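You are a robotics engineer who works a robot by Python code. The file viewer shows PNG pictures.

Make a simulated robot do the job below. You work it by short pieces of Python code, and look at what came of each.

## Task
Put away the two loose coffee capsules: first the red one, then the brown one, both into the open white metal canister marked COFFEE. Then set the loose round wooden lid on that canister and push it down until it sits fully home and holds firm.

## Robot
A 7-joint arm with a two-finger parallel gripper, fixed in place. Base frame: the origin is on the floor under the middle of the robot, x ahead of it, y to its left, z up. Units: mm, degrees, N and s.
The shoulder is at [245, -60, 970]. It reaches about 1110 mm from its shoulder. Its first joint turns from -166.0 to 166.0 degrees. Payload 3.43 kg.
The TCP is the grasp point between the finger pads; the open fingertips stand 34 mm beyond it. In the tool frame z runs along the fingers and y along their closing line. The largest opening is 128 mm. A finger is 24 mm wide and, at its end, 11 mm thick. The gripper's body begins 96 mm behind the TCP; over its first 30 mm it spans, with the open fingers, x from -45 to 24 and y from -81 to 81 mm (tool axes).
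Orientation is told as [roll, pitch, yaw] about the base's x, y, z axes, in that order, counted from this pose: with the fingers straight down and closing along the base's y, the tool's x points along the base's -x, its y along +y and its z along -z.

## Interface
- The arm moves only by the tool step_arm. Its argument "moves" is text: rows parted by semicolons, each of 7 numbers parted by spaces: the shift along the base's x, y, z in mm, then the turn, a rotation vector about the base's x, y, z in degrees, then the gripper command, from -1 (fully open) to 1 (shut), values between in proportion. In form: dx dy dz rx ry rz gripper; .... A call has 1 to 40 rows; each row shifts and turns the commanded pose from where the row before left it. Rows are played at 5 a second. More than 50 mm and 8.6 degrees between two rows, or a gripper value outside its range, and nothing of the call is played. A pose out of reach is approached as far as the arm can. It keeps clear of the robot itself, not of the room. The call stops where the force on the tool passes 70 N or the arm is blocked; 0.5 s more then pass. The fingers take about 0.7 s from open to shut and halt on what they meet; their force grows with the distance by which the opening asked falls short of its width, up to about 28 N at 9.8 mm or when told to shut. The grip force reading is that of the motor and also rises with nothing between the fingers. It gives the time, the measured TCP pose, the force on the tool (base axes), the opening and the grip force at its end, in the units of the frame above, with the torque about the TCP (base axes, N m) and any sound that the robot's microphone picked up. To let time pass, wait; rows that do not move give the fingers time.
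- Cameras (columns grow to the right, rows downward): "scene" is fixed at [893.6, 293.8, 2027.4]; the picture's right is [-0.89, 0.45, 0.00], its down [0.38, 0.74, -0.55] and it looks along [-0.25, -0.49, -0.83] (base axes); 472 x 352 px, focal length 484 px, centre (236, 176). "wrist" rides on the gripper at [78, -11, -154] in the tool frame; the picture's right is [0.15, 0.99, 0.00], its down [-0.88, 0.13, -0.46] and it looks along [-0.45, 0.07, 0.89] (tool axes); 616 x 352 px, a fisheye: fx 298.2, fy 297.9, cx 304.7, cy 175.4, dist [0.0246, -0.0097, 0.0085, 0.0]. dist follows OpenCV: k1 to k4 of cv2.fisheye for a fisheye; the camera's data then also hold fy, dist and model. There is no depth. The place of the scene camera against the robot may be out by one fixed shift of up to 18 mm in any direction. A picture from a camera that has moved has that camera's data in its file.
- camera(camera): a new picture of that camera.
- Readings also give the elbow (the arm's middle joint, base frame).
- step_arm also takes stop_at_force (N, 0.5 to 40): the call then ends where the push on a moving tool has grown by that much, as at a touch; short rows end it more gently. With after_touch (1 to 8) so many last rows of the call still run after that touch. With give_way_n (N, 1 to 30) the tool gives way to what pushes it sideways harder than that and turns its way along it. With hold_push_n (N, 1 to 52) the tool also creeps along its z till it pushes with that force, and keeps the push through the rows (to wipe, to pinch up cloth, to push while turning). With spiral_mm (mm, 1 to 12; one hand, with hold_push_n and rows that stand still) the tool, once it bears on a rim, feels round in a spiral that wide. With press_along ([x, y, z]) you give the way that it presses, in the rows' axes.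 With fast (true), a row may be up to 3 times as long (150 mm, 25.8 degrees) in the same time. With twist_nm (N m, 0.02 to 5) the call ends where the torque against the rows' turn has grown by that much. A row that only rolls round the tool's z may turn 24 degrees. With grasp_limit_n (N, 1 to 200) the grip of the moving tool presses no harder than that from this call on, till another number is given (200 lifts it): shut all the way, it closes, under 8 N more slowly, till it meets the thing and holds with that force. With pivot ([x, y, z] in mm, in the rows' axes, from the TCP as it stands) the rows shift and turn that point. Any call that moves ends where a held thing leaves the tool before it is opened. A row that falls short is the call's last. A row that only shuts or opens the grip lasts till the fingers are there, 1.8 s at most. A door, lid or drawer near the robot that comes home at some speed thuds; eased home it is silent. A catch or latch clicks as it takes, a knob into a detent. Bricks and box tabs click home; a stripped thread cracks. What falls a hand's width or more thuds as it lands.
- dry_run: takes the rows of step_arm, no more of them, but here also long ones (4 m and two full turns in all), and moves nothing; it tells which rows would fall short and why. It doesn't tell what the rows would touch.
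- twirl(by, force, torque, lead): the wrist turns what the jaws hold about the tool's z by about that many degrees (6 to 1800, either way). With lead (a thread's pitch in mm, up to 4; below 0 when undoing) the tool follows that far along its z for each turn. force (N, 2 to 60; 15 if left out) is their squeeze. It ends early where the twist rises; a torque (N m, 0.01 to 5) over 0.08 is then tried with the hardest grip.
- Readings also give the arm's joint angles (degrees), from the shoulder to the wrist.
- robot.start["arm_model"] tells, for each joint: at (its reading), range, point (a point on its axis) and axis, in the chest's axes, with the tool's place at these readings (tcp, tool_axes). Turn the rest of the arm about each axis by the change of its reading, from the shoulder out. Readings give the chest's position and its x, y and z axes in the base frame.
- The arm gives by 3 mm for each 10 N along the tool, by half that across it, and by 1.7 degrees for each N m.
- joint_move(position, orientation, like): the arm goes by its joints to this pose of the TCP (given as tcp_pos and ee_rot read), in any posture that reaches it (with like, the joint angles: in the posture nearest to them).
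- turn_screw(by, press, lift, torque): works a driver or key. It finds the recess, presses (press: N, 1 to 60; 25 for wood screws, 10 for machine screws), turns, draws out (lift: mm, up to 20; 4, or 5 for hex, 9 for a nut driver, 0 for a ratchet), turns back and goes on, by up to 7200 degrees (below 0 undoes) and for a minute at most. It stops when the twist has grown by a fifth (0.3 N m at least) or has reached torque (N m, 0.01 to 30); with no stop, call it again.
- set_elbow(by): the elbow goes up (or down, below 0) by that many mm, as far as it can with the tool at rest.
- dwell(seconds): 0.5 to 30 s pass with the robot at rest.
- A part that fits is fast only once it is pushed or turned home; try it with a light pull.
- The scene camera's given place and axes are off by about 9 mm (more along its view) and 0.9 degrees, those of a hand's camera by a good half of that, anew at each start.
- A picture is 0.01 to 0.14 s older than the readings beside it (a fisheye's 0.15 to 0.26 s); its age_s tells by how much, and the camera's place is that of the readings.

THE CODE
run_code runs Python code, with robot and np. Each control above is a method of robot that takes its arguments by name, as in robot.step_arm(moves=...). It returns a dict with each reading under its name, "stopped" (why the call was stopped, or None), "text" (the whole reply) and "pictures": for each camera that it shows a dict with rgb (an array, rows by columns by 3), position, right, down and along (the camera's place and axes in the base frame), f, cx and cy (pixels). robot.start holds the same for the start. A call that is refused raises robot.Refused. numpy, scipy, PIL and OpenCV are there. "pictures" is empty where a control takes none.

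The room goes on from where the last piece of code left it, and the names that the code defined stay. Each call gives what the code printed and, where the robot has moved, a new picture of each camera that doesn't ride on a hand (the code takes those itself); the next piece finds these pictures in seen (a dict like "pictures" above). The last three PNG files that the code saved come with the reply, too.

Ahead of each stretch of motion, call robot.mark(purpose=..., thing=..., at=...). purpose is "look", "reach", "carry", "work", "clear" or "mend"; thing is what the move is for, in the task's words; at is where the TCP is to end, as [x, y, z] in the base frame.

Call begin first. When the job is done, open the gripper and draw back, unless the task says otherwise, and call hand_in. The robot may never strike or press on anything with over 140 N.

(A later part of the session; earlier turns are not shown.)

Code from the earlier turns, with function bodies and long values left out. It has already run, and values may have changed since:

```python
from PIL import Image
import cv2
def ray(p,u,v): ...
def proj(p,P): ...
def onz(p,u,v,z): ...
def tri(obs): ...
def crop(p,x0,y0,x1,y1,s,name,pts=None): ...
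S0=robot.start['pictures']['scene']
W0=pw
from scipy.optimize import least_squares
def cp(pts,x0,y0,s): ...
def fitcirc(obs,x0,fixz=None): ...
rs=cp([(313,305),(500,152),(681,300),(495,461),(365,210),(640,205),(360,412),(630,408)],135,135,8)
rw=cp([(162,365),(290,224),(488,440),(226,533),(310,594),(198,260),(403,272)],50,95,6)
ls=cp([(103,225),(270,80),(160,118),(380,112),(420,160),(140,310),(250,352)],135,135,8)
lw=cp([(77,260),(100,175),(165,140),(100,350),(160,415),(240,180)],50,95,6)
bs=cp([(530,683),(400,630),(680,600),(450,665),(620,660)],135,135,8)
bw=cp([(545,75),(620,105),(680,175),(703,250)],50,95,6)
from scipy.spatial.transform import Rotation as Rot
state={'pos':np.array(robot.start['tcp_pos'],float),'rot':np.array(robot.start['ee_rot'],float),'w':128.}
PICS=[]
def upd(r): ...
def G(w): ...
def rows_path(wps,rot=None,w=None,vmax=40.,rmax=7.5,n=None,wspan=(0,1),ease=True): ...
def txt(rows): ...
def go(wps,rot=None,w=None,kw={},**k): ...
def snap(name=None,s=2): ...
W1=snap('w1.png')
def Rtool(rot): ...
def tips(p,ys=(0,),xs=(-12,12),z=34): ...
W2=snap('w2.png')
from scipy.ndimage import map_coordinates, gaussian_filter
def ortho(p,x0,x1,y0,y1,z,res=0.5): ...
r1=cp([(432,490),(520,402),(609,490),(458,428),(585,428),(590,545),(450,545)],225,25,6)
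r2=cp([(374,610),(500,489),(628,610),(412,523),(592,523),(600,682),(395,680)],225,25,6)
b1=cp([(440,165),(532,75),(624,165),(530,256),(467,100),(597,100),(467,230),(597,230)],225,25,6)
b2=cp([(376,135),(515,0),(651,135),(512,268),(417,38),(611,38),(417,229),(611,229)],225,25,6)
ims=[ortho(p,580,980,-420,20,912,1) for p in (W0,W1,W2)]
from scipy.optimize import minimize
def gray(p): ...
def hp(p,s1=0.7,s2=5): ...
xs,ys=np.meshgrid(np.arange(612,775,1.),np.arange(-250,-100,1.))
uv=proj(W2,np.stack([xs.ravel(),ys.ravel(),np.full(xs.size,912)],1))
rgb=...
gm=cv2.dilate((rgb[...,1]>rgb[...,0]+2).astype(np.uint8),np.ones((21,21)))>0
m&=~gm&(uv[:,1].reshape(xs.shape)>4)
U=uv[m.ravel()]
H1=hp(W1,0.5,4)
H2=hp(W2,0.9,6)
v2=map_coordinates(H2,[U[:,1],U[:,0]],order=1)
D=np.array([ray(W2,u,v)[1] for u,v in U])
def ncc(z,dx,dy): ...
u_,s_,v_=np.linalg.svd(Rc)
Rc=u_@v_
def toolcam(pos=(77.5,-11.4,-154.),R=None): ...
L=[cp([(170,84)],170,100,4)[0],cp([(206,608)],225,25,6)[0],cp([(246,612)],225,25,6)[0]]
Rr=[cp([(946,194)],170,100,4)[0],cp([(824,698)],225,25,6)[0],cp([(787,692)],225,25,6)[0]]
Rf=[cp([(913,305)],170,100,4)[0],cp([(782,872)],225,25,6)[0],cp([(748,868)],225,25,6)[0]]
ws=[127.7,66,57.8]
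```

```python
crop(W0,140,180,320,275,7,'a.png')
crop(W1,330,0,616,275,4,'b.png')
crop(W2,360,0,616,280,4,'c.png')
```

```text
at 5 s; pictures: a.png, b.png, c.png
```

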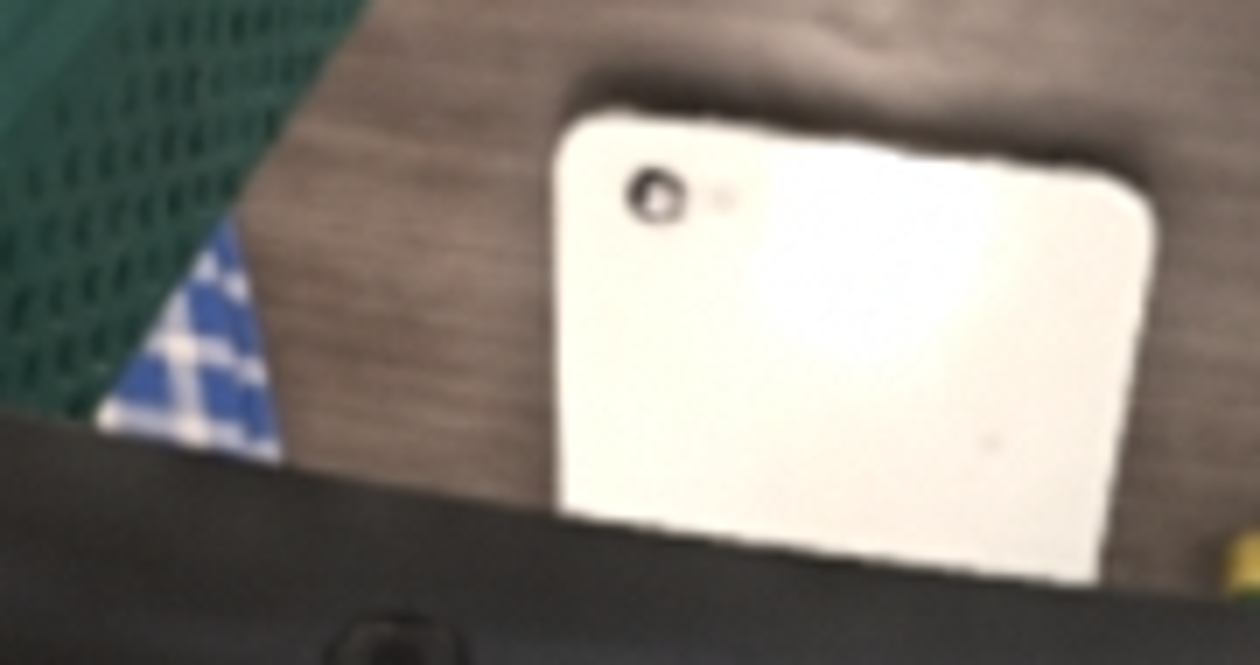

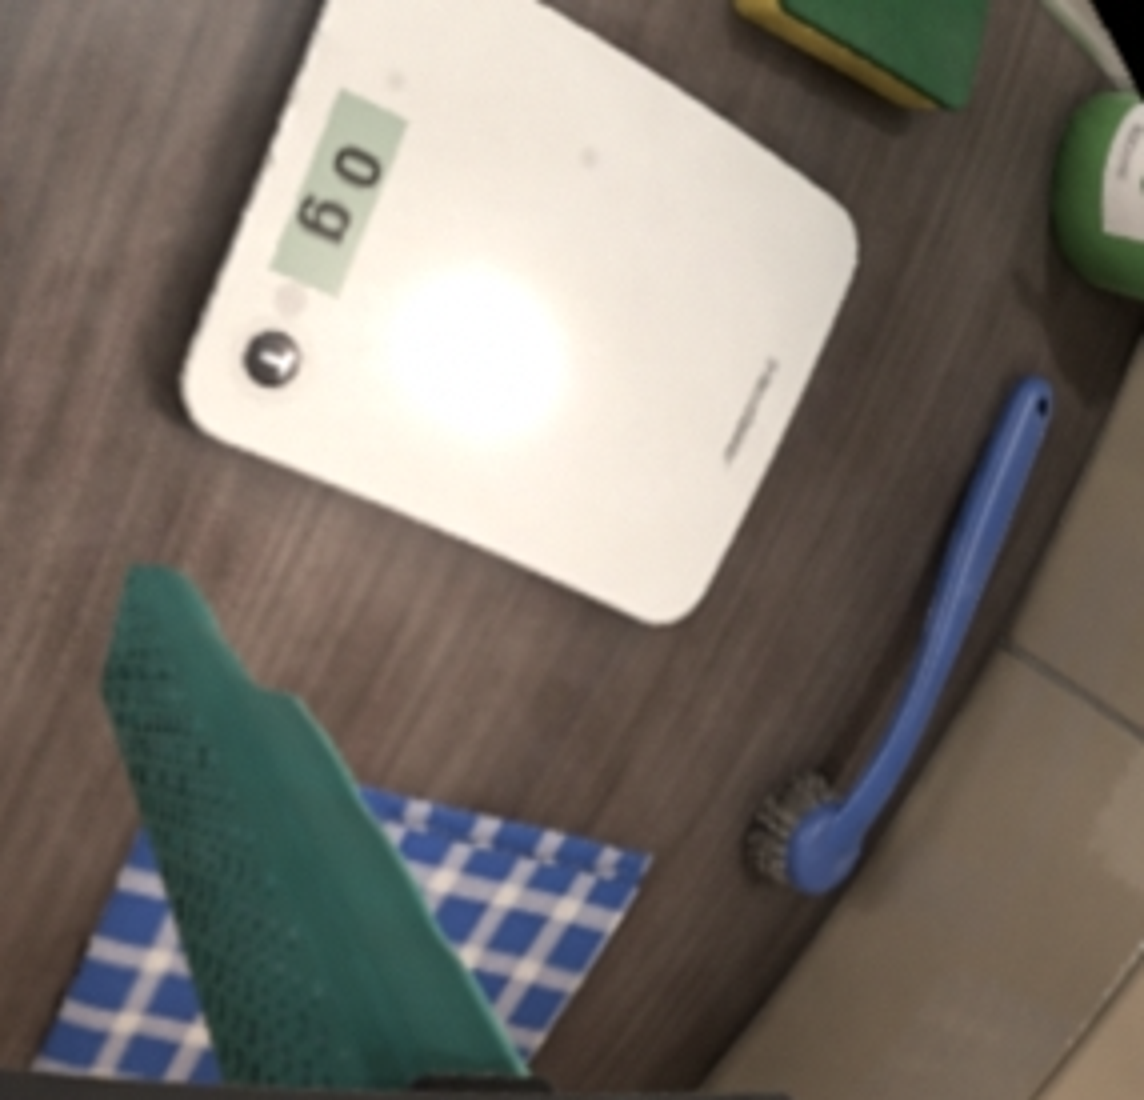

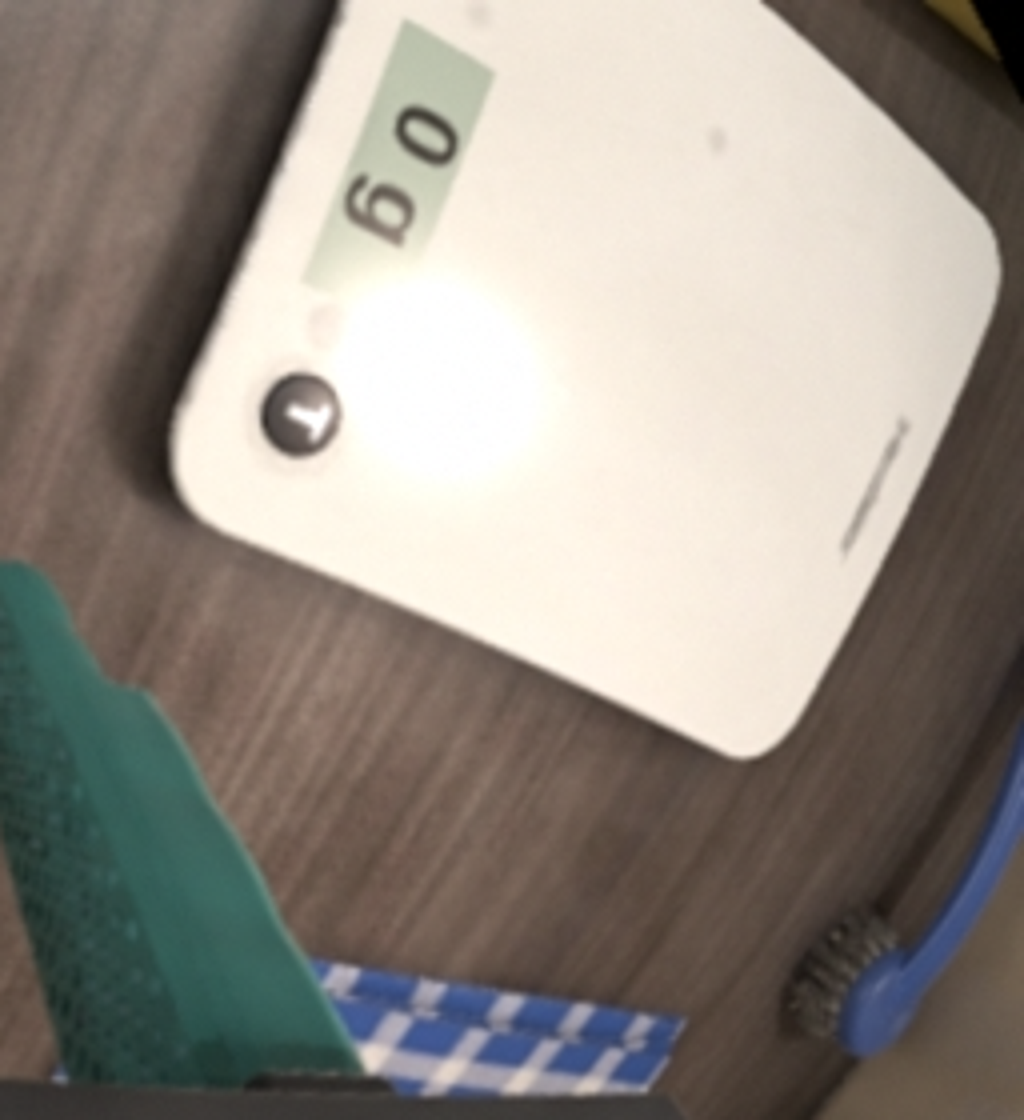

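```python
crop(S0,20,200,260,352,5,'d.png')
S2=seen['scene']
crop(S2,160,160,260,280,8,'e.png',proj(S2,tips(W2,(0,11))))
```

```text
at 5 s; pictures: d.png, e.png
```

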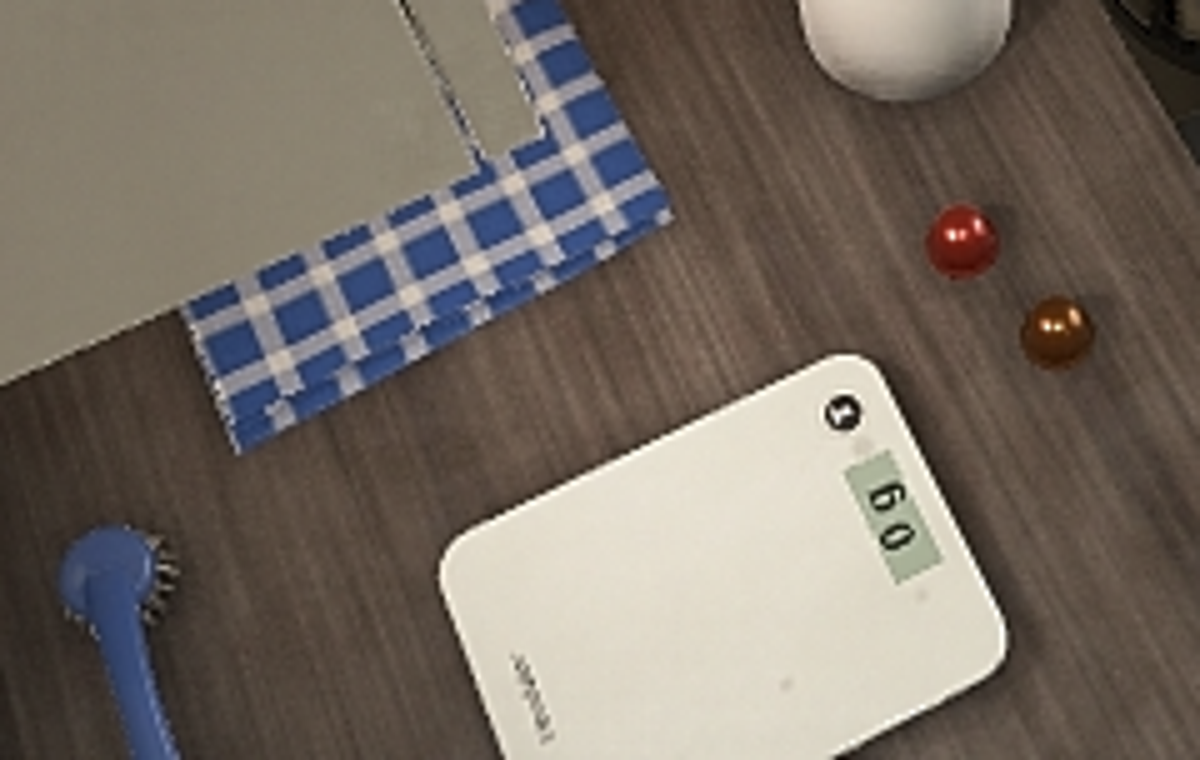

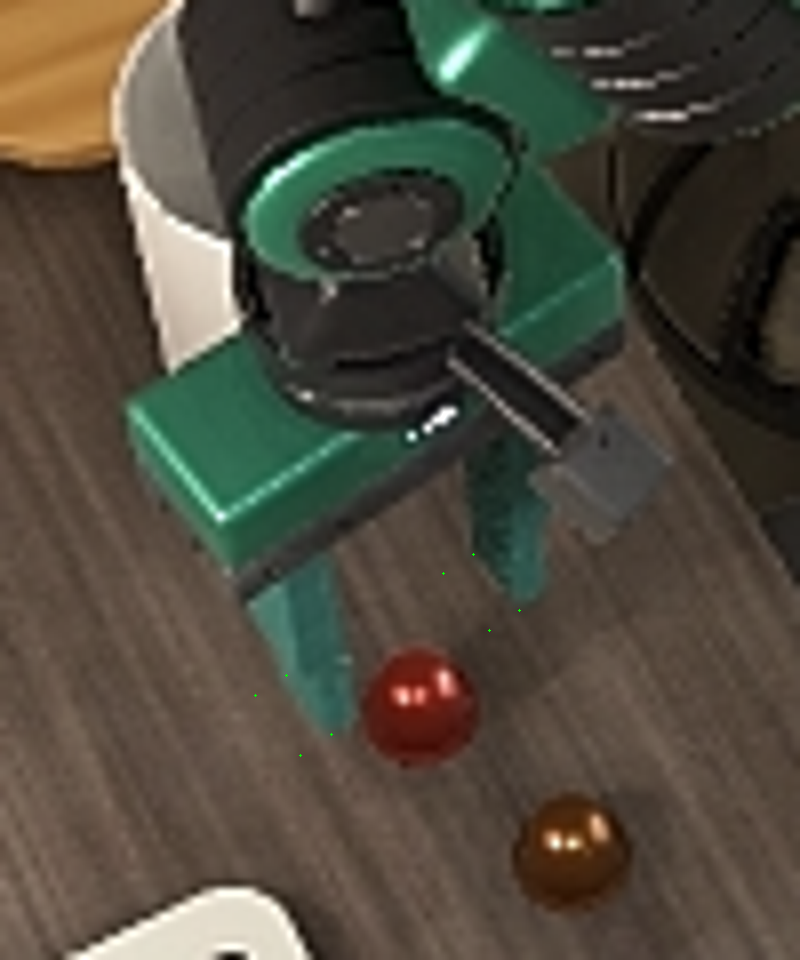

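```python
def c0(a,b): return cp([(a,b)],140,180,7)[0]
def c1(a,b): return cp([(a,b)],330,0,4)[0]
def c2(a,b): return cp([(a,b)],360,0,4)[0]
def cs(a,b): return cp([(a,b)],20,200,5)[0]
OBS={'btn':{0:c0(657,196),1:c1(272,358),2:c2(301,414),'s':cs(843,412)},
'A':{0:c0(991,441),1:c1(589,157),2:c2(717,140),'s':cs(786,684)},
'B':{0:c0(721,198),1:c1(290,299),2:c2(324,325),'s':cs(863,443)},
'C':{1:c1(396,79),2:c2(479,13),'s':cs(922,595)},
'd1':{1:c1(342,88),2:c2(404,18),'s':cs(944,563)},
'd2':{1:c1(409,121),2:c2(496,71),'s':cs(897,585)},
'd4':{1:c1(270,269),2:c2(303,280),'s':cs(888,449)},
'zero':{1:c1(358,167),2:c2(426,137),'s':cs(897,538)},
'tow':{1:c1(653,856),2:c2(686,1019),'s':cs(239,456)},
't1':{1:c1(772,360),2:c2(904,420),'s':cs(546,742)},
't2':{1:c1(728,463),2:c2(844,555),'s':cs(516,655)},
'brown':{0:(241.3,153.3),1:(313.2,52.1),2:(310.1,46.8),'s':(231.2,266.4)},
'red':{1:(311.3,106.2),2:(308,126.2),'s':(212.2,248.1)},
'corner':{0:(19,85),'s':(177.5,99)}}
def adj(p,dt,dr,fs=0,wt=None,wr=None):
    A=np.array([p['right'],p['down'],p['along']]).T
    q=dict(p);B=A@Rot.from_rotvec(dr,degrees=True).as_matrix()
    pos=p['position']+A@dt
    if wt is not None: pos=pos+wt; B=Rot.from_rotvec(wr,degrees=True).as_matrix()@B
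    q.update(position=pos,right=B[:,0],down=B[:,1],along=B[:,2],f=p['f']*(1+fs))
    if 'fy' in p:q['fy']=p['fy']*(1+fs)
    return q
def BA(sf=0.01,st=(4,4,8),sp=0.7,fing=False):
    names=list(OBS);n=len(PICS)
    X0=[tri([((S0 if k=='s' else PICS[k]),*uv) for k,uv in OBS[nm].items()])[0] for nm in names]
    def cams(x):
        C={i:adj(PICS[i],x[0:3],x[3:6],x[6],x[14+6*i:17+6*i],x[17+6*i:20+6*i]) for i in range(n)}
        C['s']=adj(S0,x[7:10],x[10:13],x[13]);return C
    o=14+6*n
    def res(x):
        C=cams(x);r=[]
        for j,nm in enumerate(names):
            for k,uv in OBS[nm].items():
                sg=1.5 if nm=='corner' else (0.7 if (nm in('red','brown','t1','t2','tow') ) else 0.35)
                r+=list((proj(C[k],x[o+3*j:o+3*j+3])[0]-uv)/sg)
        r+=list(x[0:3]/st)+list(x[3:6]/0.5)+[x[6]/sf]+list(x[7:10]/[10,10,18])+list(x[10:13]/0.8)+[x[13]/0.01]
        for i in range(n): r+=list(x[14+6*i:17+6*i]/sp)+list(x[17+6*i:20+6*i]/0.1)
        if fing:
            tc=adj(toolcam(),x[0:3],x[3:6],x[6])
            for w,a,b,c in zip(ws,L,Rr,Rf):
                for uv,P in((a,[10.4,-w/2,x[-1]]),(b,[10.4,w/2,x[-1]]),(c,[-10.4,w/2,x[-1]])):
                    r+=list((proj(tc,P)[0]-uv)/1.0)
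        r.append((x[-1]-33.5)/(1.0 if fing=='fix' else 10))
        return np.array(r)
    s=least_squares(res,np.r_[np.zeros(o),np.ravel(X0),33])
    x=s.x;sd=np.sqrt(np.diag(np.linalg.inv(s.jac.T@s.jac)))
    print('cost',2*s.cost,'n',len(s.fun)-len(x),'mount',x[:6].round(2),sd[:6].round(2),'f',x[6].round(4),sd[6].round(4),'tipz',x[-1].round(1),'scene',x[7:14].round(2))
    pts={nm:x[o+3*j:o+3*j+3] for j,nm in enumerate(names)}
    print({k:v.round(1).tolist() for k,v in pts.items() if k in('btn','A','tow','red','brown','corner')})
    return x,cams(x),pts
for kw in (dict(),dict(sf=0.05),dict(fing=True),dict(fing='fix'),dict(fing='fix',sf=0.05)):
    print(kw);x,C,pts=BA(**kw)
```

```text
{}
cost 29.102799037094723 n 48 mount [ 1.79  0.28  0.67  0.01  0.19 -0.2 ] [2.55 3.1  6.02 0.25 0.29 0.4 ] f 0.0004 0.0078 tipz 33.5 scene [  2.24   2.29 -10.43  -0.46  -0.44   0.93  -0.  ]
{'btn': [820.4, -131.5, 923.9], 'A': [895.9, -26.0, 922.7], 'tow': [1089.2, -255.6, 909.1], 'brown': [707.8, -126.5, 904.5], 'red': [728.5, -193.6, 904.2], 'corner': [603.4, -703.3, 898.0]}
{'sf': 0.05}
cost 29.099742778895912 n 48 mount [ 1.76  0.26  0.6   0.01  0.18 -0.2 ] [2.58 3.11 6.17 0.26 0.3  0.4 ] f 0.0009 0.012 tipz 33.5 scene [  2.22   2.23 -10.16  -0.47  -0.44   0.92  -0.  ]
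{'btn': [820.3, -131.5, 923.9], 'A': [895.9, -26.1, 922.6], 'tow': [1089.0, -255.6, 909.0], 'brown': [707.8, -126.5, 904.5], 'red': [728.4, -193.6, 904.2], 'corner': [603.5, -703.0, 898.0]}
{'fing': True}
cost 44.817494386041446 n 66 mount [-2.38  4.6   9.36  0.63 -0.09  0.16] [0.83 2.4  4.77 0.19 0.22 0.22] f 0.0023 0.0074 tipz 31.5 scene [-1.53  1.22  2.03 -0.44 -0.25  1.17  0.  ]
{'btn': [816.5, -138.2, 920.3], 'A': [892.3, -34.4, 918.9], 'tow': [1082.9, -263.7, 901.6], 'brown': [705.2, -132.1, 903.3], 'red': [725.0, -198.6, 900.9], 'corner': [598.8, -702.1, 896.7]}
{'fing': 'fix'}
cost 44.9583868457688 n 66 mount [-2.38  3.75 10.98  0.64 -0.09  0.16] [0.83 0.82 1.99 0.19 0.22 0.22] f 0.0026 0.0073 tipz 33.4 scene [-1.6   1.54  3.03 -0.47 -0.24  1.16  0.  ]
{'btn': [816.5, -138.2, 918.3], 'A': [892.3, -34.4, 916.9], 'tow': [1083.0, -263.8, 899.5], 'brown': [705.1, -132.1, 901.4], 'red': [725.0, -198.6, 899.0], 'corner': [598.9, -702.0, 894.7]}
{'fing': 'fix', 'sf': 0.05}
cost 44.81956603362274 n 66 mount [-2.23  3.82 10.39  0.65 -0.13  0.15] [0.92 0.84 2.53 0.19 0.25 0.22] f 0.0055 0.0105 tipz 33.4 scene [-1.84  1.26  4.21 -0.49 -0.23  1.16  0.  ]
{'btn': [816.3, -138.3, 918.4], 'A': [892.1, -34.7, 916.7], 'tow': [1082.6, -264.1, 898.6], 'brown': [705.1, -132.2, 901.7], 'red': [724.9, -198.7, 899.0], 'corner': [599.3, -700.6, 894.8]}
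at 5 s; pictures: none, as the robot has not moved
```

```python
x,C,pts=BA(fing='fix');MX=x.copy()
def fix(p): return adj(p,MX[0:3],MX[3:6],MX[6])
def truepose(p):
    A=np.array([p['right'],p['down'],p['along']]).T
    R=A@Rc
    return p['position']-R@np.array([77.7,-11.4,-154.]), Rot.from_matrix(R@np.diag([-1,1,-1.])).as_euler('xyz',degrees=True)
print([np.round(truepose(p),1) for p in PICS])
state['pos'],state['rot']=truepose(W2)
robot.mark(purpose='reach',thing='red coffee capsule',at=[725,-198,936])
go([[725,-198.3,936]],[0,0,-80],58,vmax=25)
W3=snap('w3.png');print(np.round(truepose(W3),1))
crop(W3,225,50,405,225,6,'a.png',proj(fix(W3),[pts['red']]))
```

```text
cost 44.9583868457688 n 66 mount [-2.38  3.75 10.98  0.64 -0.09  0.16] [0.83 0.82 1.99 0.19 0.22 0.22] f 0.0026 0.0073 tipz 33.4 scene [-1.6   1.54  3.03 -0.47 -0.24  1.16  0.  ]
{'btn': [816.5, -138.2, 918.3], 'A': [892.3, -34.4, 916.9], 'tow': [1083.0, -263.8, 899.5], 'brown': [705.1, -132.1, 901.4], 'red': [725.0, -198.6, 899.0], 'corner': [598.9, -702.0, 894.7]}
[array([[ 5.5580e+02, -3.0000e+01,  1.2623e+03],
       [ 0.0000e+00,  0.0000e+00, -1.0000e-01]]), array([[ 7.1180e+02, -1.8280e+02,  1.1329e+03],
       [-2.0000e-01, -1.0000e-01, -8.0200e+01]]), array([[ 7.2300e+02, -1.9240e+02,  1.0037e+03],
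       [ 2.0000e-01,  2.0000e-01, -8.0100e+01]])]
4 rows
{'t': 6.3, 'tcp_pos': [723.9, -197.1, 944.2], 'ee_rot': [0.1, 0.0, -80.1], 'force': [4.3, 1.7, 20.9], 'ft_torque': [-0.04, 0.52, -0.03], 'width': 57.9, 'grip_force': 0.0, 'stopped': None, 'joint angles': [-5.6, 12.6, -27.2, 114.5, -10.1, 53.0, 67.1]}
[[ 7.236e+02 -1.976e+02  9.440e+02]
 [ 1.000e-01  1.000e-01 -8.010e+01]]
at 6 s; pictures: scene, w3.png, a.png
```

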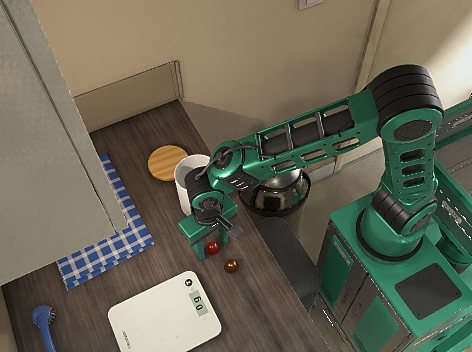

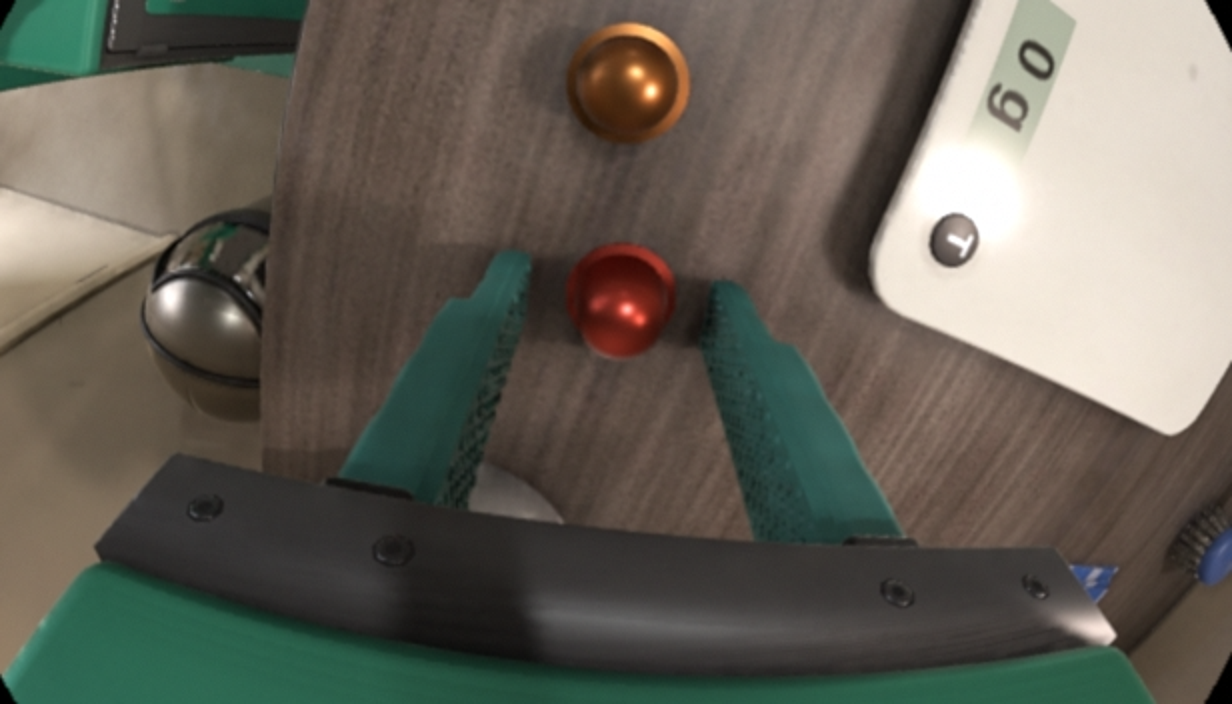

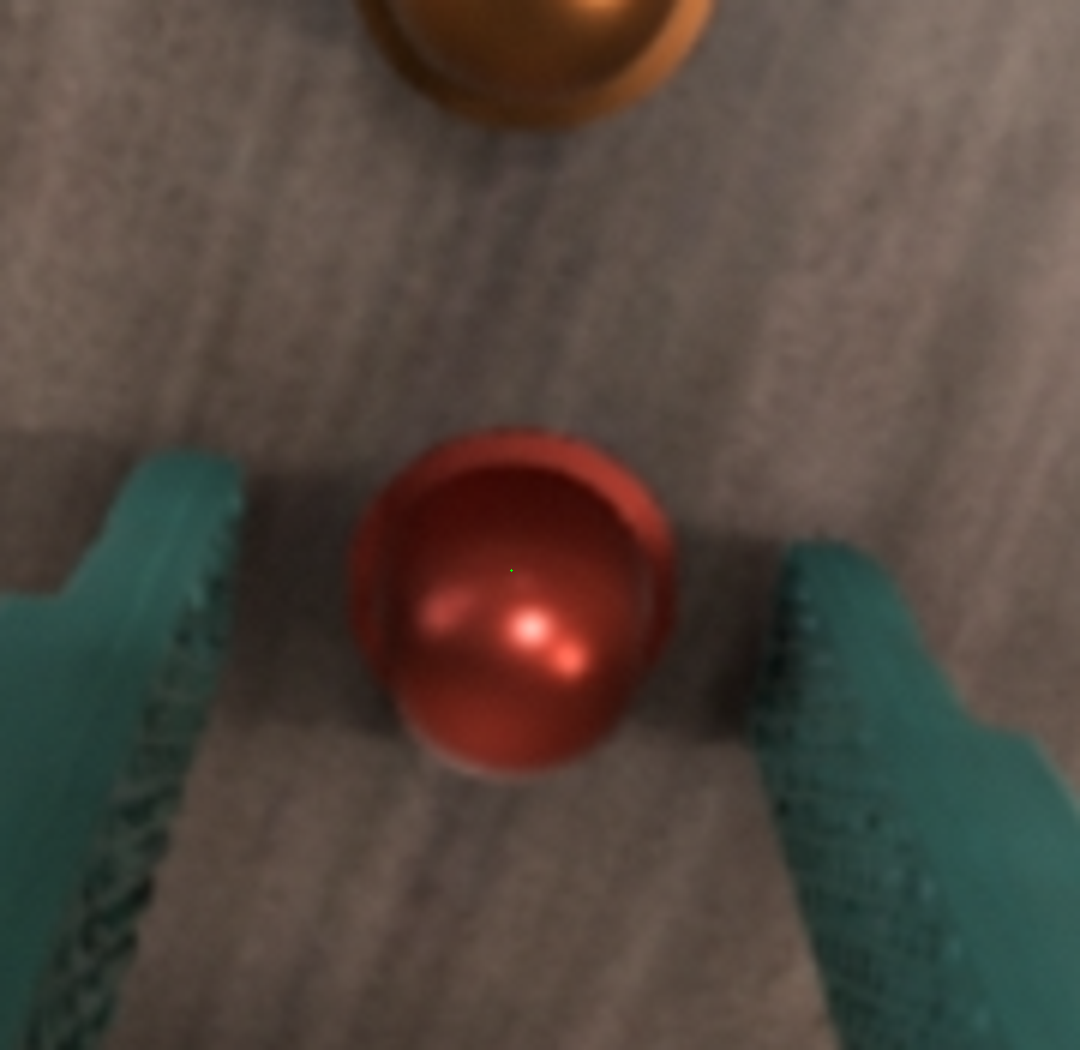

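```python
robot.mark(purpose='reach',thing='red coffee capsule',at=[724,-198,950])
r=upd(robot.step_arm(moves=txt([[0,0,10,0,0,0,G(52)],[0,0,0,0,0,0,G(46)]]),grasp_limit_n=10)); state['w']=46
W4=snap('w4.png');print(np.round(truepose(W4),1))
```

```text
{'t': 8.1, 'tcp_pos': [725.2, -197.2, 945.2], 'ee_rot': [-0.3, 0.0, -79.5], 'force': [0.8, -0.2, 0.3], 'ft_torque': [-0.02, 0.0, -0.02], 'width': 45.9, 'grip_force': 0.1, 'stopped': None, 'joint angles': [-5.4, 12.7, -27.1, 114.1, -10.1, 53.7, 66.7]}
[[ 7.243e+02 -1.982e+02  9.465e+02]
 [-3.000e-01  2.000e-01 -7.960e+01]]
at 8 s; pictures: scene, w4.png
```

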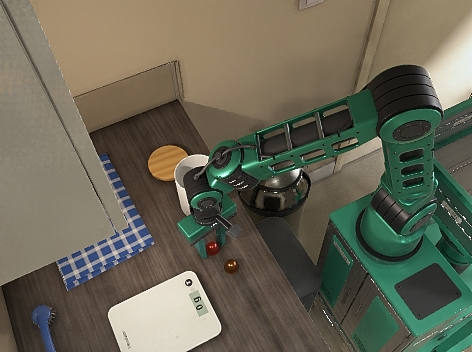

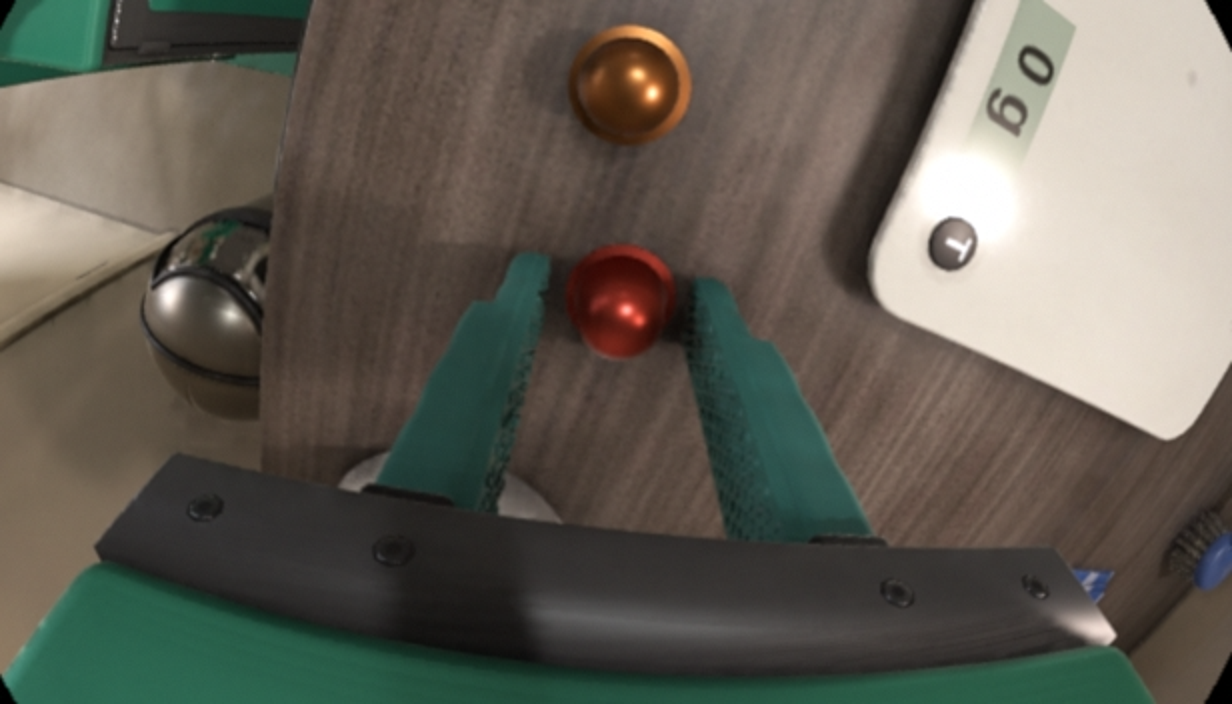

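```python
cmd={'pos':np.array([725.,-198.7,946.5]),'rot':np.array([0,-0.1,-79.8])}
def play(rows,**kw):
    r=robot.step_arm(moves=txt(rows),**kw); upd(r)
    if r['stopped'] is None:
        for q in rows:
            cmd['pos']=cmd['pos']+np.array(q[:3])
            cmd['rot']=(Rot.from_rotvec(q[3:6],degrees=True)*Rot.from_euler('xyz',cmd['rot'],degrees=True)).as_euler('xyz',degrees=True)
    else:
        cmd['pos']=state['pos'].copy();cmd['rot']=state['rot'].copy();print(r['text'])
    state['w']=(1-rows[-1][6])*64
    for l in r['text'].split('\n'):
        if 'sound' in l or 'heard' in l: print(l)
    return r
def plan(wps,rot=None,w=None,**k):
    state['pos']=cmd['pos'].copy();state['rot']=cmd['rot'].copy()
    return rows_path(wps,rot,w,**k)[0]
def still(w,n=1): return [[0,0,0,0,0,0,G(w)]]*n
r=play([[0,0,2.5,0,0,0,G(42)]]+still(0),grasp_limit_n=10)
print(r['text'])
W5=snap('w5.png')
```

```text
{'t': 10.2, 'tcp_pos': [725.1, -197.8, 948.4], 'ee_rot': [-0.2, 0.1, -80.0], 'force': [-0.4, -0.3, 1.8], 'ft_torque': [-0.02, 0.05, 0.02], 'width': 28.2, 'grip_force': 8.0, 'stopped': None, 'joint angles': [-5.3, 12.6, -27.1, 113.8, -10.2, 54.0, 67.1]}
t: 10.2
tcp_pos: [725.1, -197.8, 948.4]
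ee_rot: [-0.2, 0.1, -80.0]
force: [-0.4, -0.3, 1.8]
ft_torque: [-0.02, 0.05, 0.02]
width: 28.2
grip_force: 8.0
joint angles: [-5.3, 12.6, -27.1, 113.8, -10.2, 54.0, 67.1]
elbow: [381.9, -66.5, 1407.1]
joints allow a turn about the tool's z of: [100.0, -250.0]
chest position: [258.5, 0.8, 965.8]
chest axes: [[0.9999, 0.0002, -0.0137], [-0.0002, 1.0, 0.0], [0.0137, 0.0, 0.9999]]
at 10 s; pictures: scene, w5.png
```

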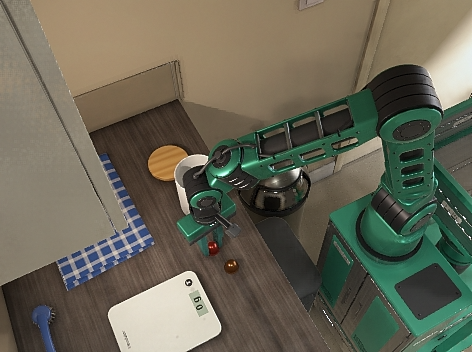

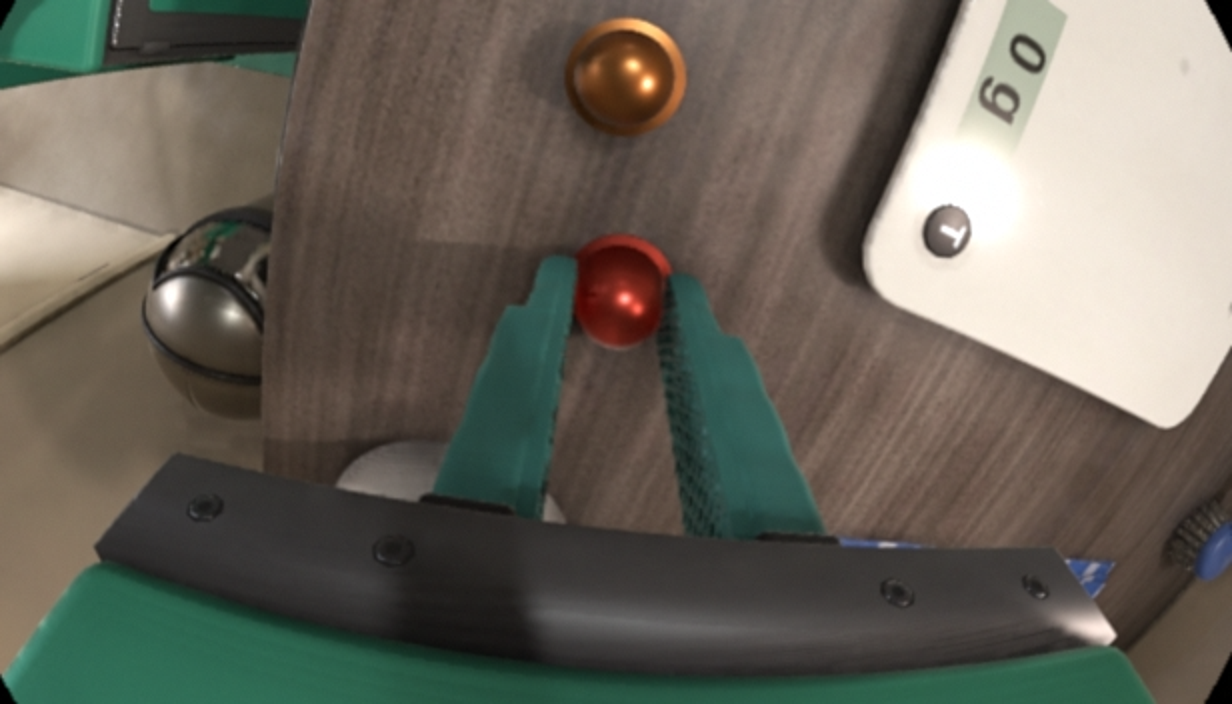

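```python
crop(W4,400,0,616,310,4,'a.png')
crop(W5,400,0,616,310,4,'b.png')
crop(W1,200,140,320,275,8,'c.png')
```

```text
at 10 s; pictures: a.png, b.png, c.png
```

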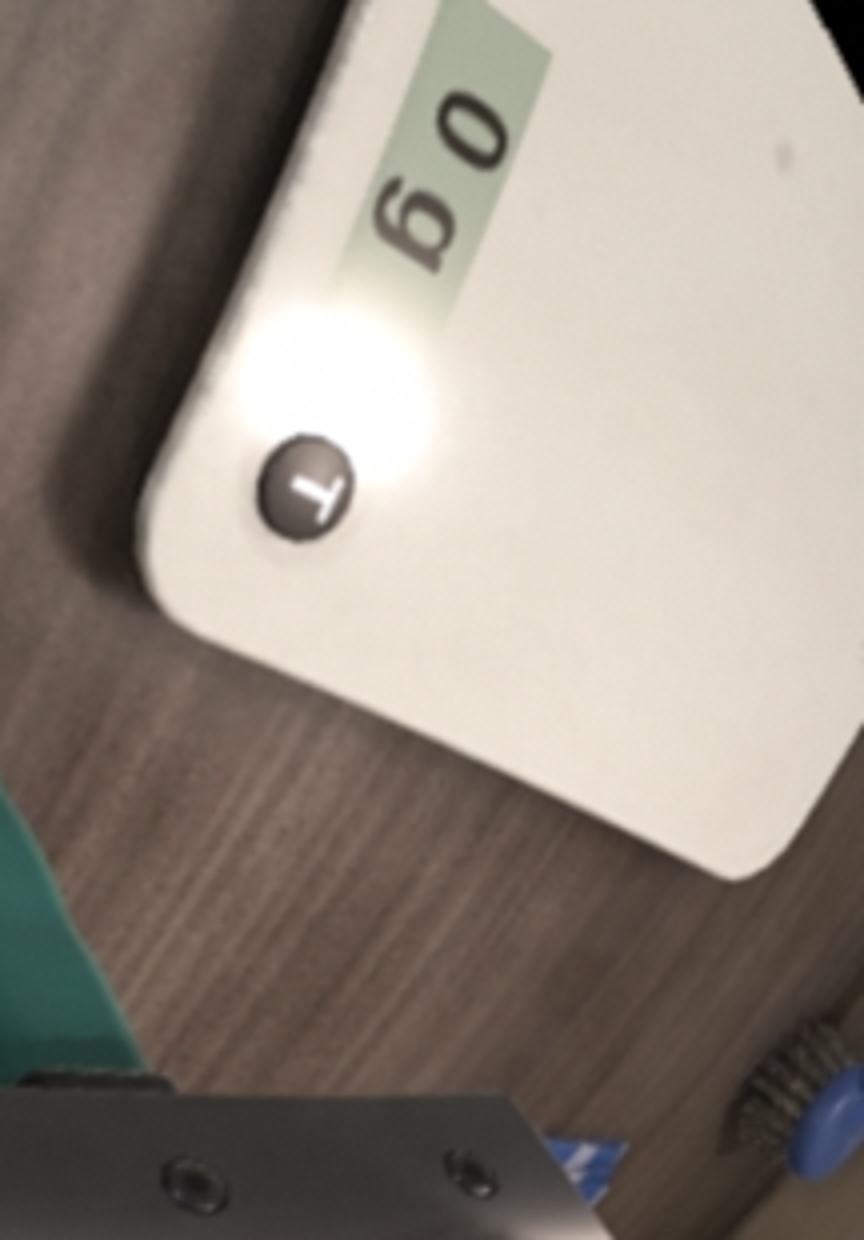

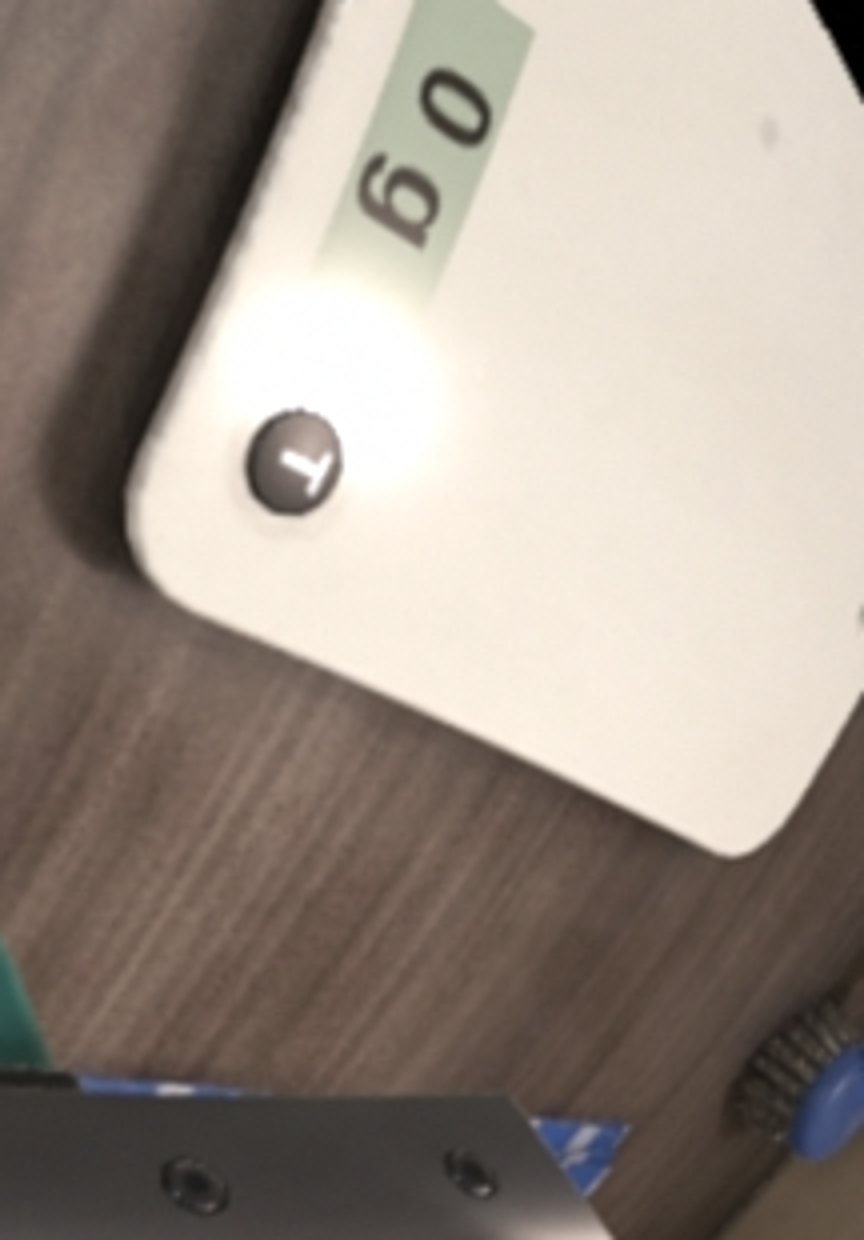

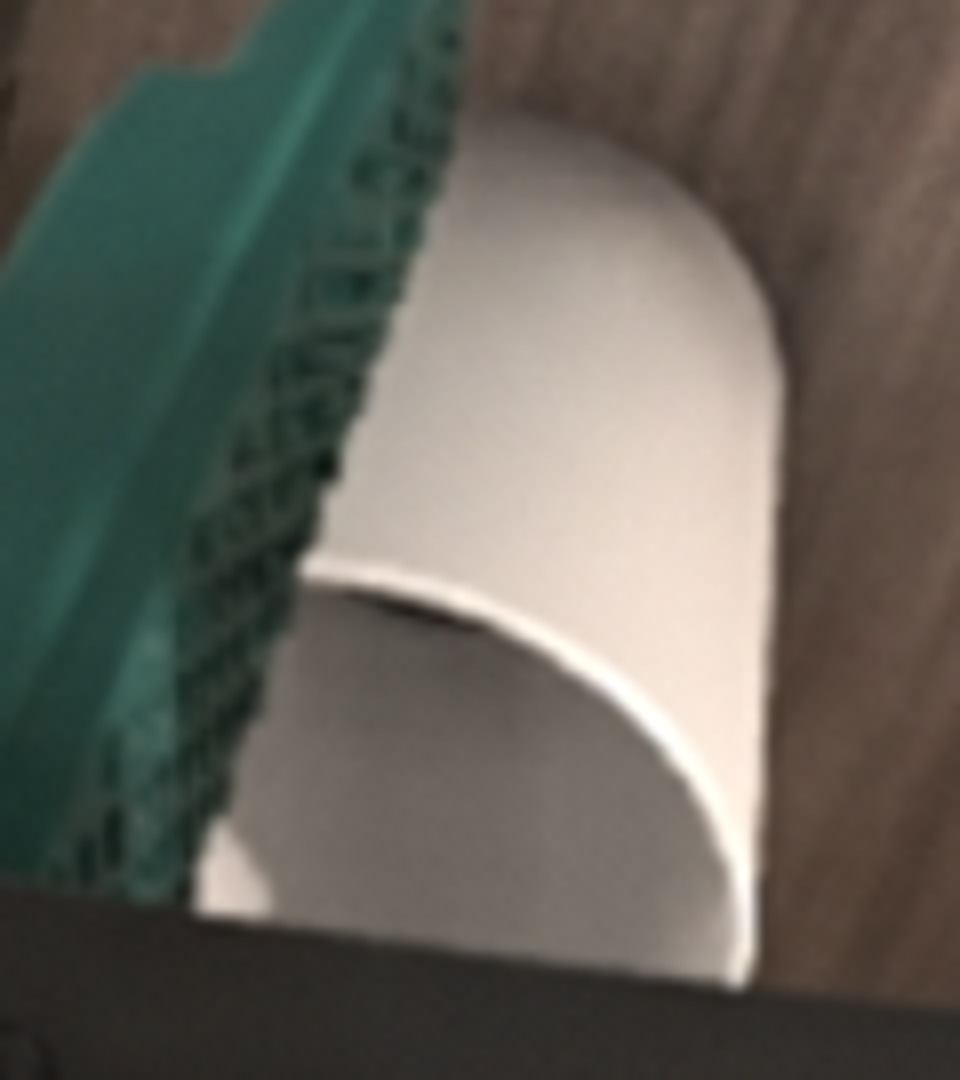

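```python
def c4(a,b): return cp([(a,b)],400,0,4)[0]
for nm,a,b in (('btn',(306,488),(294,463)),('A',(784,156),(769,132)),('zero',(473,131),(456,108)),('d2',(553,54),(536,32)),('tow',(628,1142),(630,1125))):
    OBS[nm][4]=c4(*a);OBS[nm][5]=c4(*b)
OBS['brown'][4]=(314.6,42.2);OBS['brown'][5]=(312.5,37.8);OBS['brown'][3]=(313.8,41.2)
OBS['red'][3]=(310.3,147.0);OBS['btn'][3]=(476.9,119.6);OBS['A'][3]=(596,35.7)
ZC={'brown':(911.5,1.0),'red':(911.5,1.0),'corner':(910,2)}
def BA2(sp=1.0,sr=0.2,fing=False,st=(4,4,7),lagz={}):
    names=list(OBS);n=len(PICS)
    X0=[tri([((S0 if k=='s' else PICS[k]),*uv) for k,uv in OBS[nm].items()])[0] for nm in names]
    def cams(x):
        C={i:adj(PICS[i],x[0:3],x[3:6],x[6],x[14+6*i:17+6*i],x[17+6*i:20+6*i]) for i in range(n)}
        C['s']=adj(S0,x[7:10],x[10:13],x[13]);return C
    o=14+6*n
    def res(x):
        C=cams(x);r=[]
        for j,nm in enumerate(names):
            for k,uv in OBS[nm].items():
                sg=1.5 if nm=='corner' else (0.7 if (nm in('red','brown','t1','t2','tow') ) else 0.35)
                r+=list((proj(C[k],x[o+3*j:o+3*j+3])[0]-uv)/sg)
            if nm in ZC: r.append((x[o+3*j+2]-ZC[nm][0])/ZC[nm][1])
        r+=list(x[0:3]/st)+list(x[3:6]/0.5)+[x[6]/0.01]+list(x[7:10]/[10,10,18])+list(x[10:13]/0.8)+[x[13]/0.01]
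        for i in range(n): r+=list(x[14+6*i:17+6*i]/[sp,sp,lagz.get(i,sp)])+list(x[17+6*i:20+6*i]/sr)
        if fing:
            tc=adj(toolcam(),x[0:3],x[3:6],x[6])
            for w,a,b,c in zip(ws,L,Rr,Rf):
                for uv,P in((a,[10.4,-w/2,x[-1]]),(b,[10.4,w/2,x[-1]]),(c,[-10.4,w/2,x[-1]])):
                    r+=list((proj(tc,P)[0]-uv)/1.0)
        r.append((x[-1]-33.5)/(1.0 if fing=='fix' else 10))
        return np.array(r)
    s=least_squares(res,np.r_[np.zeros(o),np.ravel(X0),33])
    x=s.x;sd=np.sqrt(np.diag(np.linalg.inv(s.jac.T@s.jac)))
    print('cost',round(2*s.cost,1),'n',len(s.fun)-len(x),'mount',x[:6].round(2),sd[:6].round(2),'f',x[6].round(4),'tipz',x[-1].round(1),'scene',x[7:14].round(2))
    print(x[14:o].reshape(-1,6).round(1))
    pts={nm:x[o+3*j:o+3*j+3] for j,nm in enumerate(names)}
    print({k:v.round(1).tolist() for k,v in pts.items() if k in('btn','A','tow','red','brown','corner')})
    return x,cams(x),pts
r1w=cp([(310,562),(450,590),(580,650),(680,735),(745,860),(755,950)],200,140,8)
for kw in (dict(),dict(fing=True),dict(fing='fix',lagz={2:5})):
    print(kw);x,C,pts=BA2(**kw)
    print('rim',fitcirc([(C['s'],rs),(C[0],rw),(C[1],r1w)],[680,-330,1070,55]))
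    print('lid',fitcirc([(C['s'],ls),(C[0],lw)],[700,-480,940,55]))
    print('base',fitcirc([(C['s'],bs),(C[0],bw)],[680,-330,920,55]))
```

```text
{}
cost 53.6 n 83 mount [-0.64 -0.12  4.17  0.01  0.14 -0.2 ] [2.46 2.3  2.83 0.25 0.29 0.39] f -0.0021 tipz 33.5 scene [ 2.27  3.03 10.15 -0.42 -0.39  0.92  0.  ]
[[ 0.1 -0.   0.1 -0.  -0.1  0. ]
 [ 1.   0.3 -0.9  0.1 -0.1 -0. ]
 [-0.7 -0.1  3.5  0.1 -0.1 -0. ]
 [ 0.1 -0.  -0.5 -0.1  0.1  0.1]
 [-0.6  0.9 -1.5 -0.   0.1 -0. ]
 [ 0.1 -1.1 -0.7 -0.1  0.1 -0. ]]
{'btn': [814.7, -132.1, 932.3], 'A': [888.4, -29.6, 931.0], 'tow': [1076.4, -253.0, 916.9], 'brown': [705.6, -127.4, 911.6], 'red': [725.8, -192.4, 911.6], 'corner': [602.2, -687.9, 909.9]}
rim (array([ 692. , -326.2, 1054.1,   55. ]), array([ 0.1, -1.5, -0.3,  2. , -2.3, -1.7,  0.5,  1.3,  0.8,  1.1, -1.5,
        2.3,  0.5,  0.6,  2.3, -1.1, -1.1, -0.8, -0.5, -0.7, -0.2]))
lid (array([ 722. , -475.5,  931.1,   56.6]), array([-1.4, -1.5, -1.1, -1.6, -0.8, -0.1,  1.6,  1.5,  1.3,  2. ,  2.4,
       -1. , -1.3]))
base (array([ 692.1, -326.1,  919.6,   57. ]), array([ 1.4, -0.7, -0.1, -0. ,  1.7,  0.6, -0. , -1. , -1.7]))
{'fing': True}
cost 61.5 n 101 mount [-2.07  4.25  8.13  0.25 -0.17  0.01] [0.89 1.33 2.37 0.22 0.24 0.22] f -0.0002 tipz 29.6 scene [-1.01  2.2  15.3  -0.32 -0.3   1.12  0.  ]
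[[-0.5 -0.5 -0.  -0.1  0.1 -0.1]
 [ 1.5  0.2 -1.1  0.1 -0.2 -0. ]
 [-0.6 -0.   3.5  0.1 -0.2 -0. ]
 [ 0.1  0.1 -0.4 -0.   0.1  0.1]
 [-0.7  1.1 -1.4 -0.   0.   0. ]
 [ 0.1 -0.9 -0.6 -0.1  0.1 -0. ]]
{'btn': [814.0, -138.1, 930.8], 'A': [888.0, -36.4, 929.2], 'tow': [1075.0, -260.4, 912.9], 'brown': [705.2, -132.6, 911.5], 'red': [724.8, -197.1, 911.5], 'corner': [599.7, -691.8, 909.9]}
rim (array([ 691.2, -329.8, 1053.9,   54.6]), array([ 0.5, -0.9, -0.3,  1.8, -1.7, -1.4,  0.6,  1.2,  0.4,  0.6, -0.7,
        2. ,  0.5,  0.1,  2.3, -1. , -1. , -0.8, -0.6, -1. , -0.6]))
lid (array([ 720.3, -480.1,  930.4,   56.4]), array([-1.4, -1.4, -1. , -1.5, -0.7, -0. ,  1.7,  1.6,  1.3,  1.8,  2.3,
       -1.2, -1.4]))
base (array([ 691.2, -330.5,  918.8,   56.5]), array([ 1.2, -0.6, -0.2, -0.1,  1.6,  0.6, -0.1, -0.9, -1.4]))
{'fing': 'fix', 'lagz': {2: 5}}
cost 42.2 n 101 mount [-1.99  2.73 10.51  0.26 -0.2  -0.03] [0.9  0.86 1.73 0.22 0.24 0.22] f 0.0017 tipz 33.1 scene [-1.91  2.29 15.63 -0.36 -0.26  1.07  0.  ]
[[-0.4 -0.5  0.1 -0.1  0.1 -0.1]
 [ 1.4  0.3 -0.4  0.1 -0.2 -0. ]
 [-0.2  0.1  6.2  0.1  0.1 -0. ]
 [-0.   0.   0.6 -0.   0.   0.1]
 [-0.7  1.  -0.5  0.  -0.   0. ]
 [ 0.  -1.   0.3 -0.1  0.  -0. ]]
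{'btn': [813.8, -138.0, 928.7], 'A': [887.8, -36.4, 927.0], 'tow': [1074.9, -260.5, 910.2], 'brown': [705.0, -132.5, 911.4], 'red': [724.5, -196.6, 911.4], 'corner': [600.4, -688.8, 909.9]}
rim (array([ 691.3, -329.5, 1051.7,   54.6]), array([ 0.6, -0.2, -0.3,  1.3, -1.2, -1. ,  0.3,  0.7, -0.2,  0.4, -0.4,
        1.7,  0.5, -0.4,  2.3, -0.7, -0.8, -0.5, -0.4, -0.9, -0.7]))
lid (array([ 720.4, -479.4,  928.8,   56.2]), array([-1.1, -0.8, -0.5, -1.1, -0.5, -0. ,  1.4,  0.9,  0.6,  1.5,  1.9,
       -1.2, -1.3]))
base (array([ 691.2, -329.8,  917.2,   56.1]), array([ 1. , -0.5, -0.2, -0.1,  1.4,  0.5, -0.1, -0.8, -1.2]))
at 10 s; pictures: none, as the robot has not moved
```

```python
MX=x.copy();CS=C['s']
CAN=np.array([691.3,-329.6,1052.])
robot.mark(purpose='carry',thing='red coffee capsule',at=[691,-330,970])
rows=plan([[725,-200,1030],[719,-222,1095],[705,-275,1120],[691.3,-329.6,1112]],[0,0,-80],0,vmax=40)
play(rows+still(0,1))
W6=snap('w6.png');print(np.round(truepose(W6),1))
def circ(c,R,n=72):
    a=np.linspace(0,2*np.pi,n,endpoint=False);return np.stack([c[0]+R*np.cos(a),c[1]+R*np.sin(a),np.full(n,c[2])],1)
crop(W6,205,40,415,270,5,'a.png',proj(fix(W6),np.vstack([circ(CAN,54.6),circ([CAN[0],CAN[1],913],52)])))
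```

```text
{'t': 12.5, 'tcp_pos': [692.7, -329.9, 1112.3], 'ee_rot': [-0.2, 0.2, -80.0], 'force': [-0.6, -0.2, -0.1], 'ft_torque': [-0.02, -0.01, 0.01], 'width': 28.2, 'grip_force': 7.9, 'stopped': None, 'joint angles': [10.8, 9.2, -29.2, 93.5, -22.7, 77.1, 62.5]}
[[ 6.9170e+02 -3.3160e+02  1.1133e+03]
 [-3.0000e-01  2.0000e-01 -8.0000e+01]]
at 12 s; pictures: scene, w6.png, a.png
```

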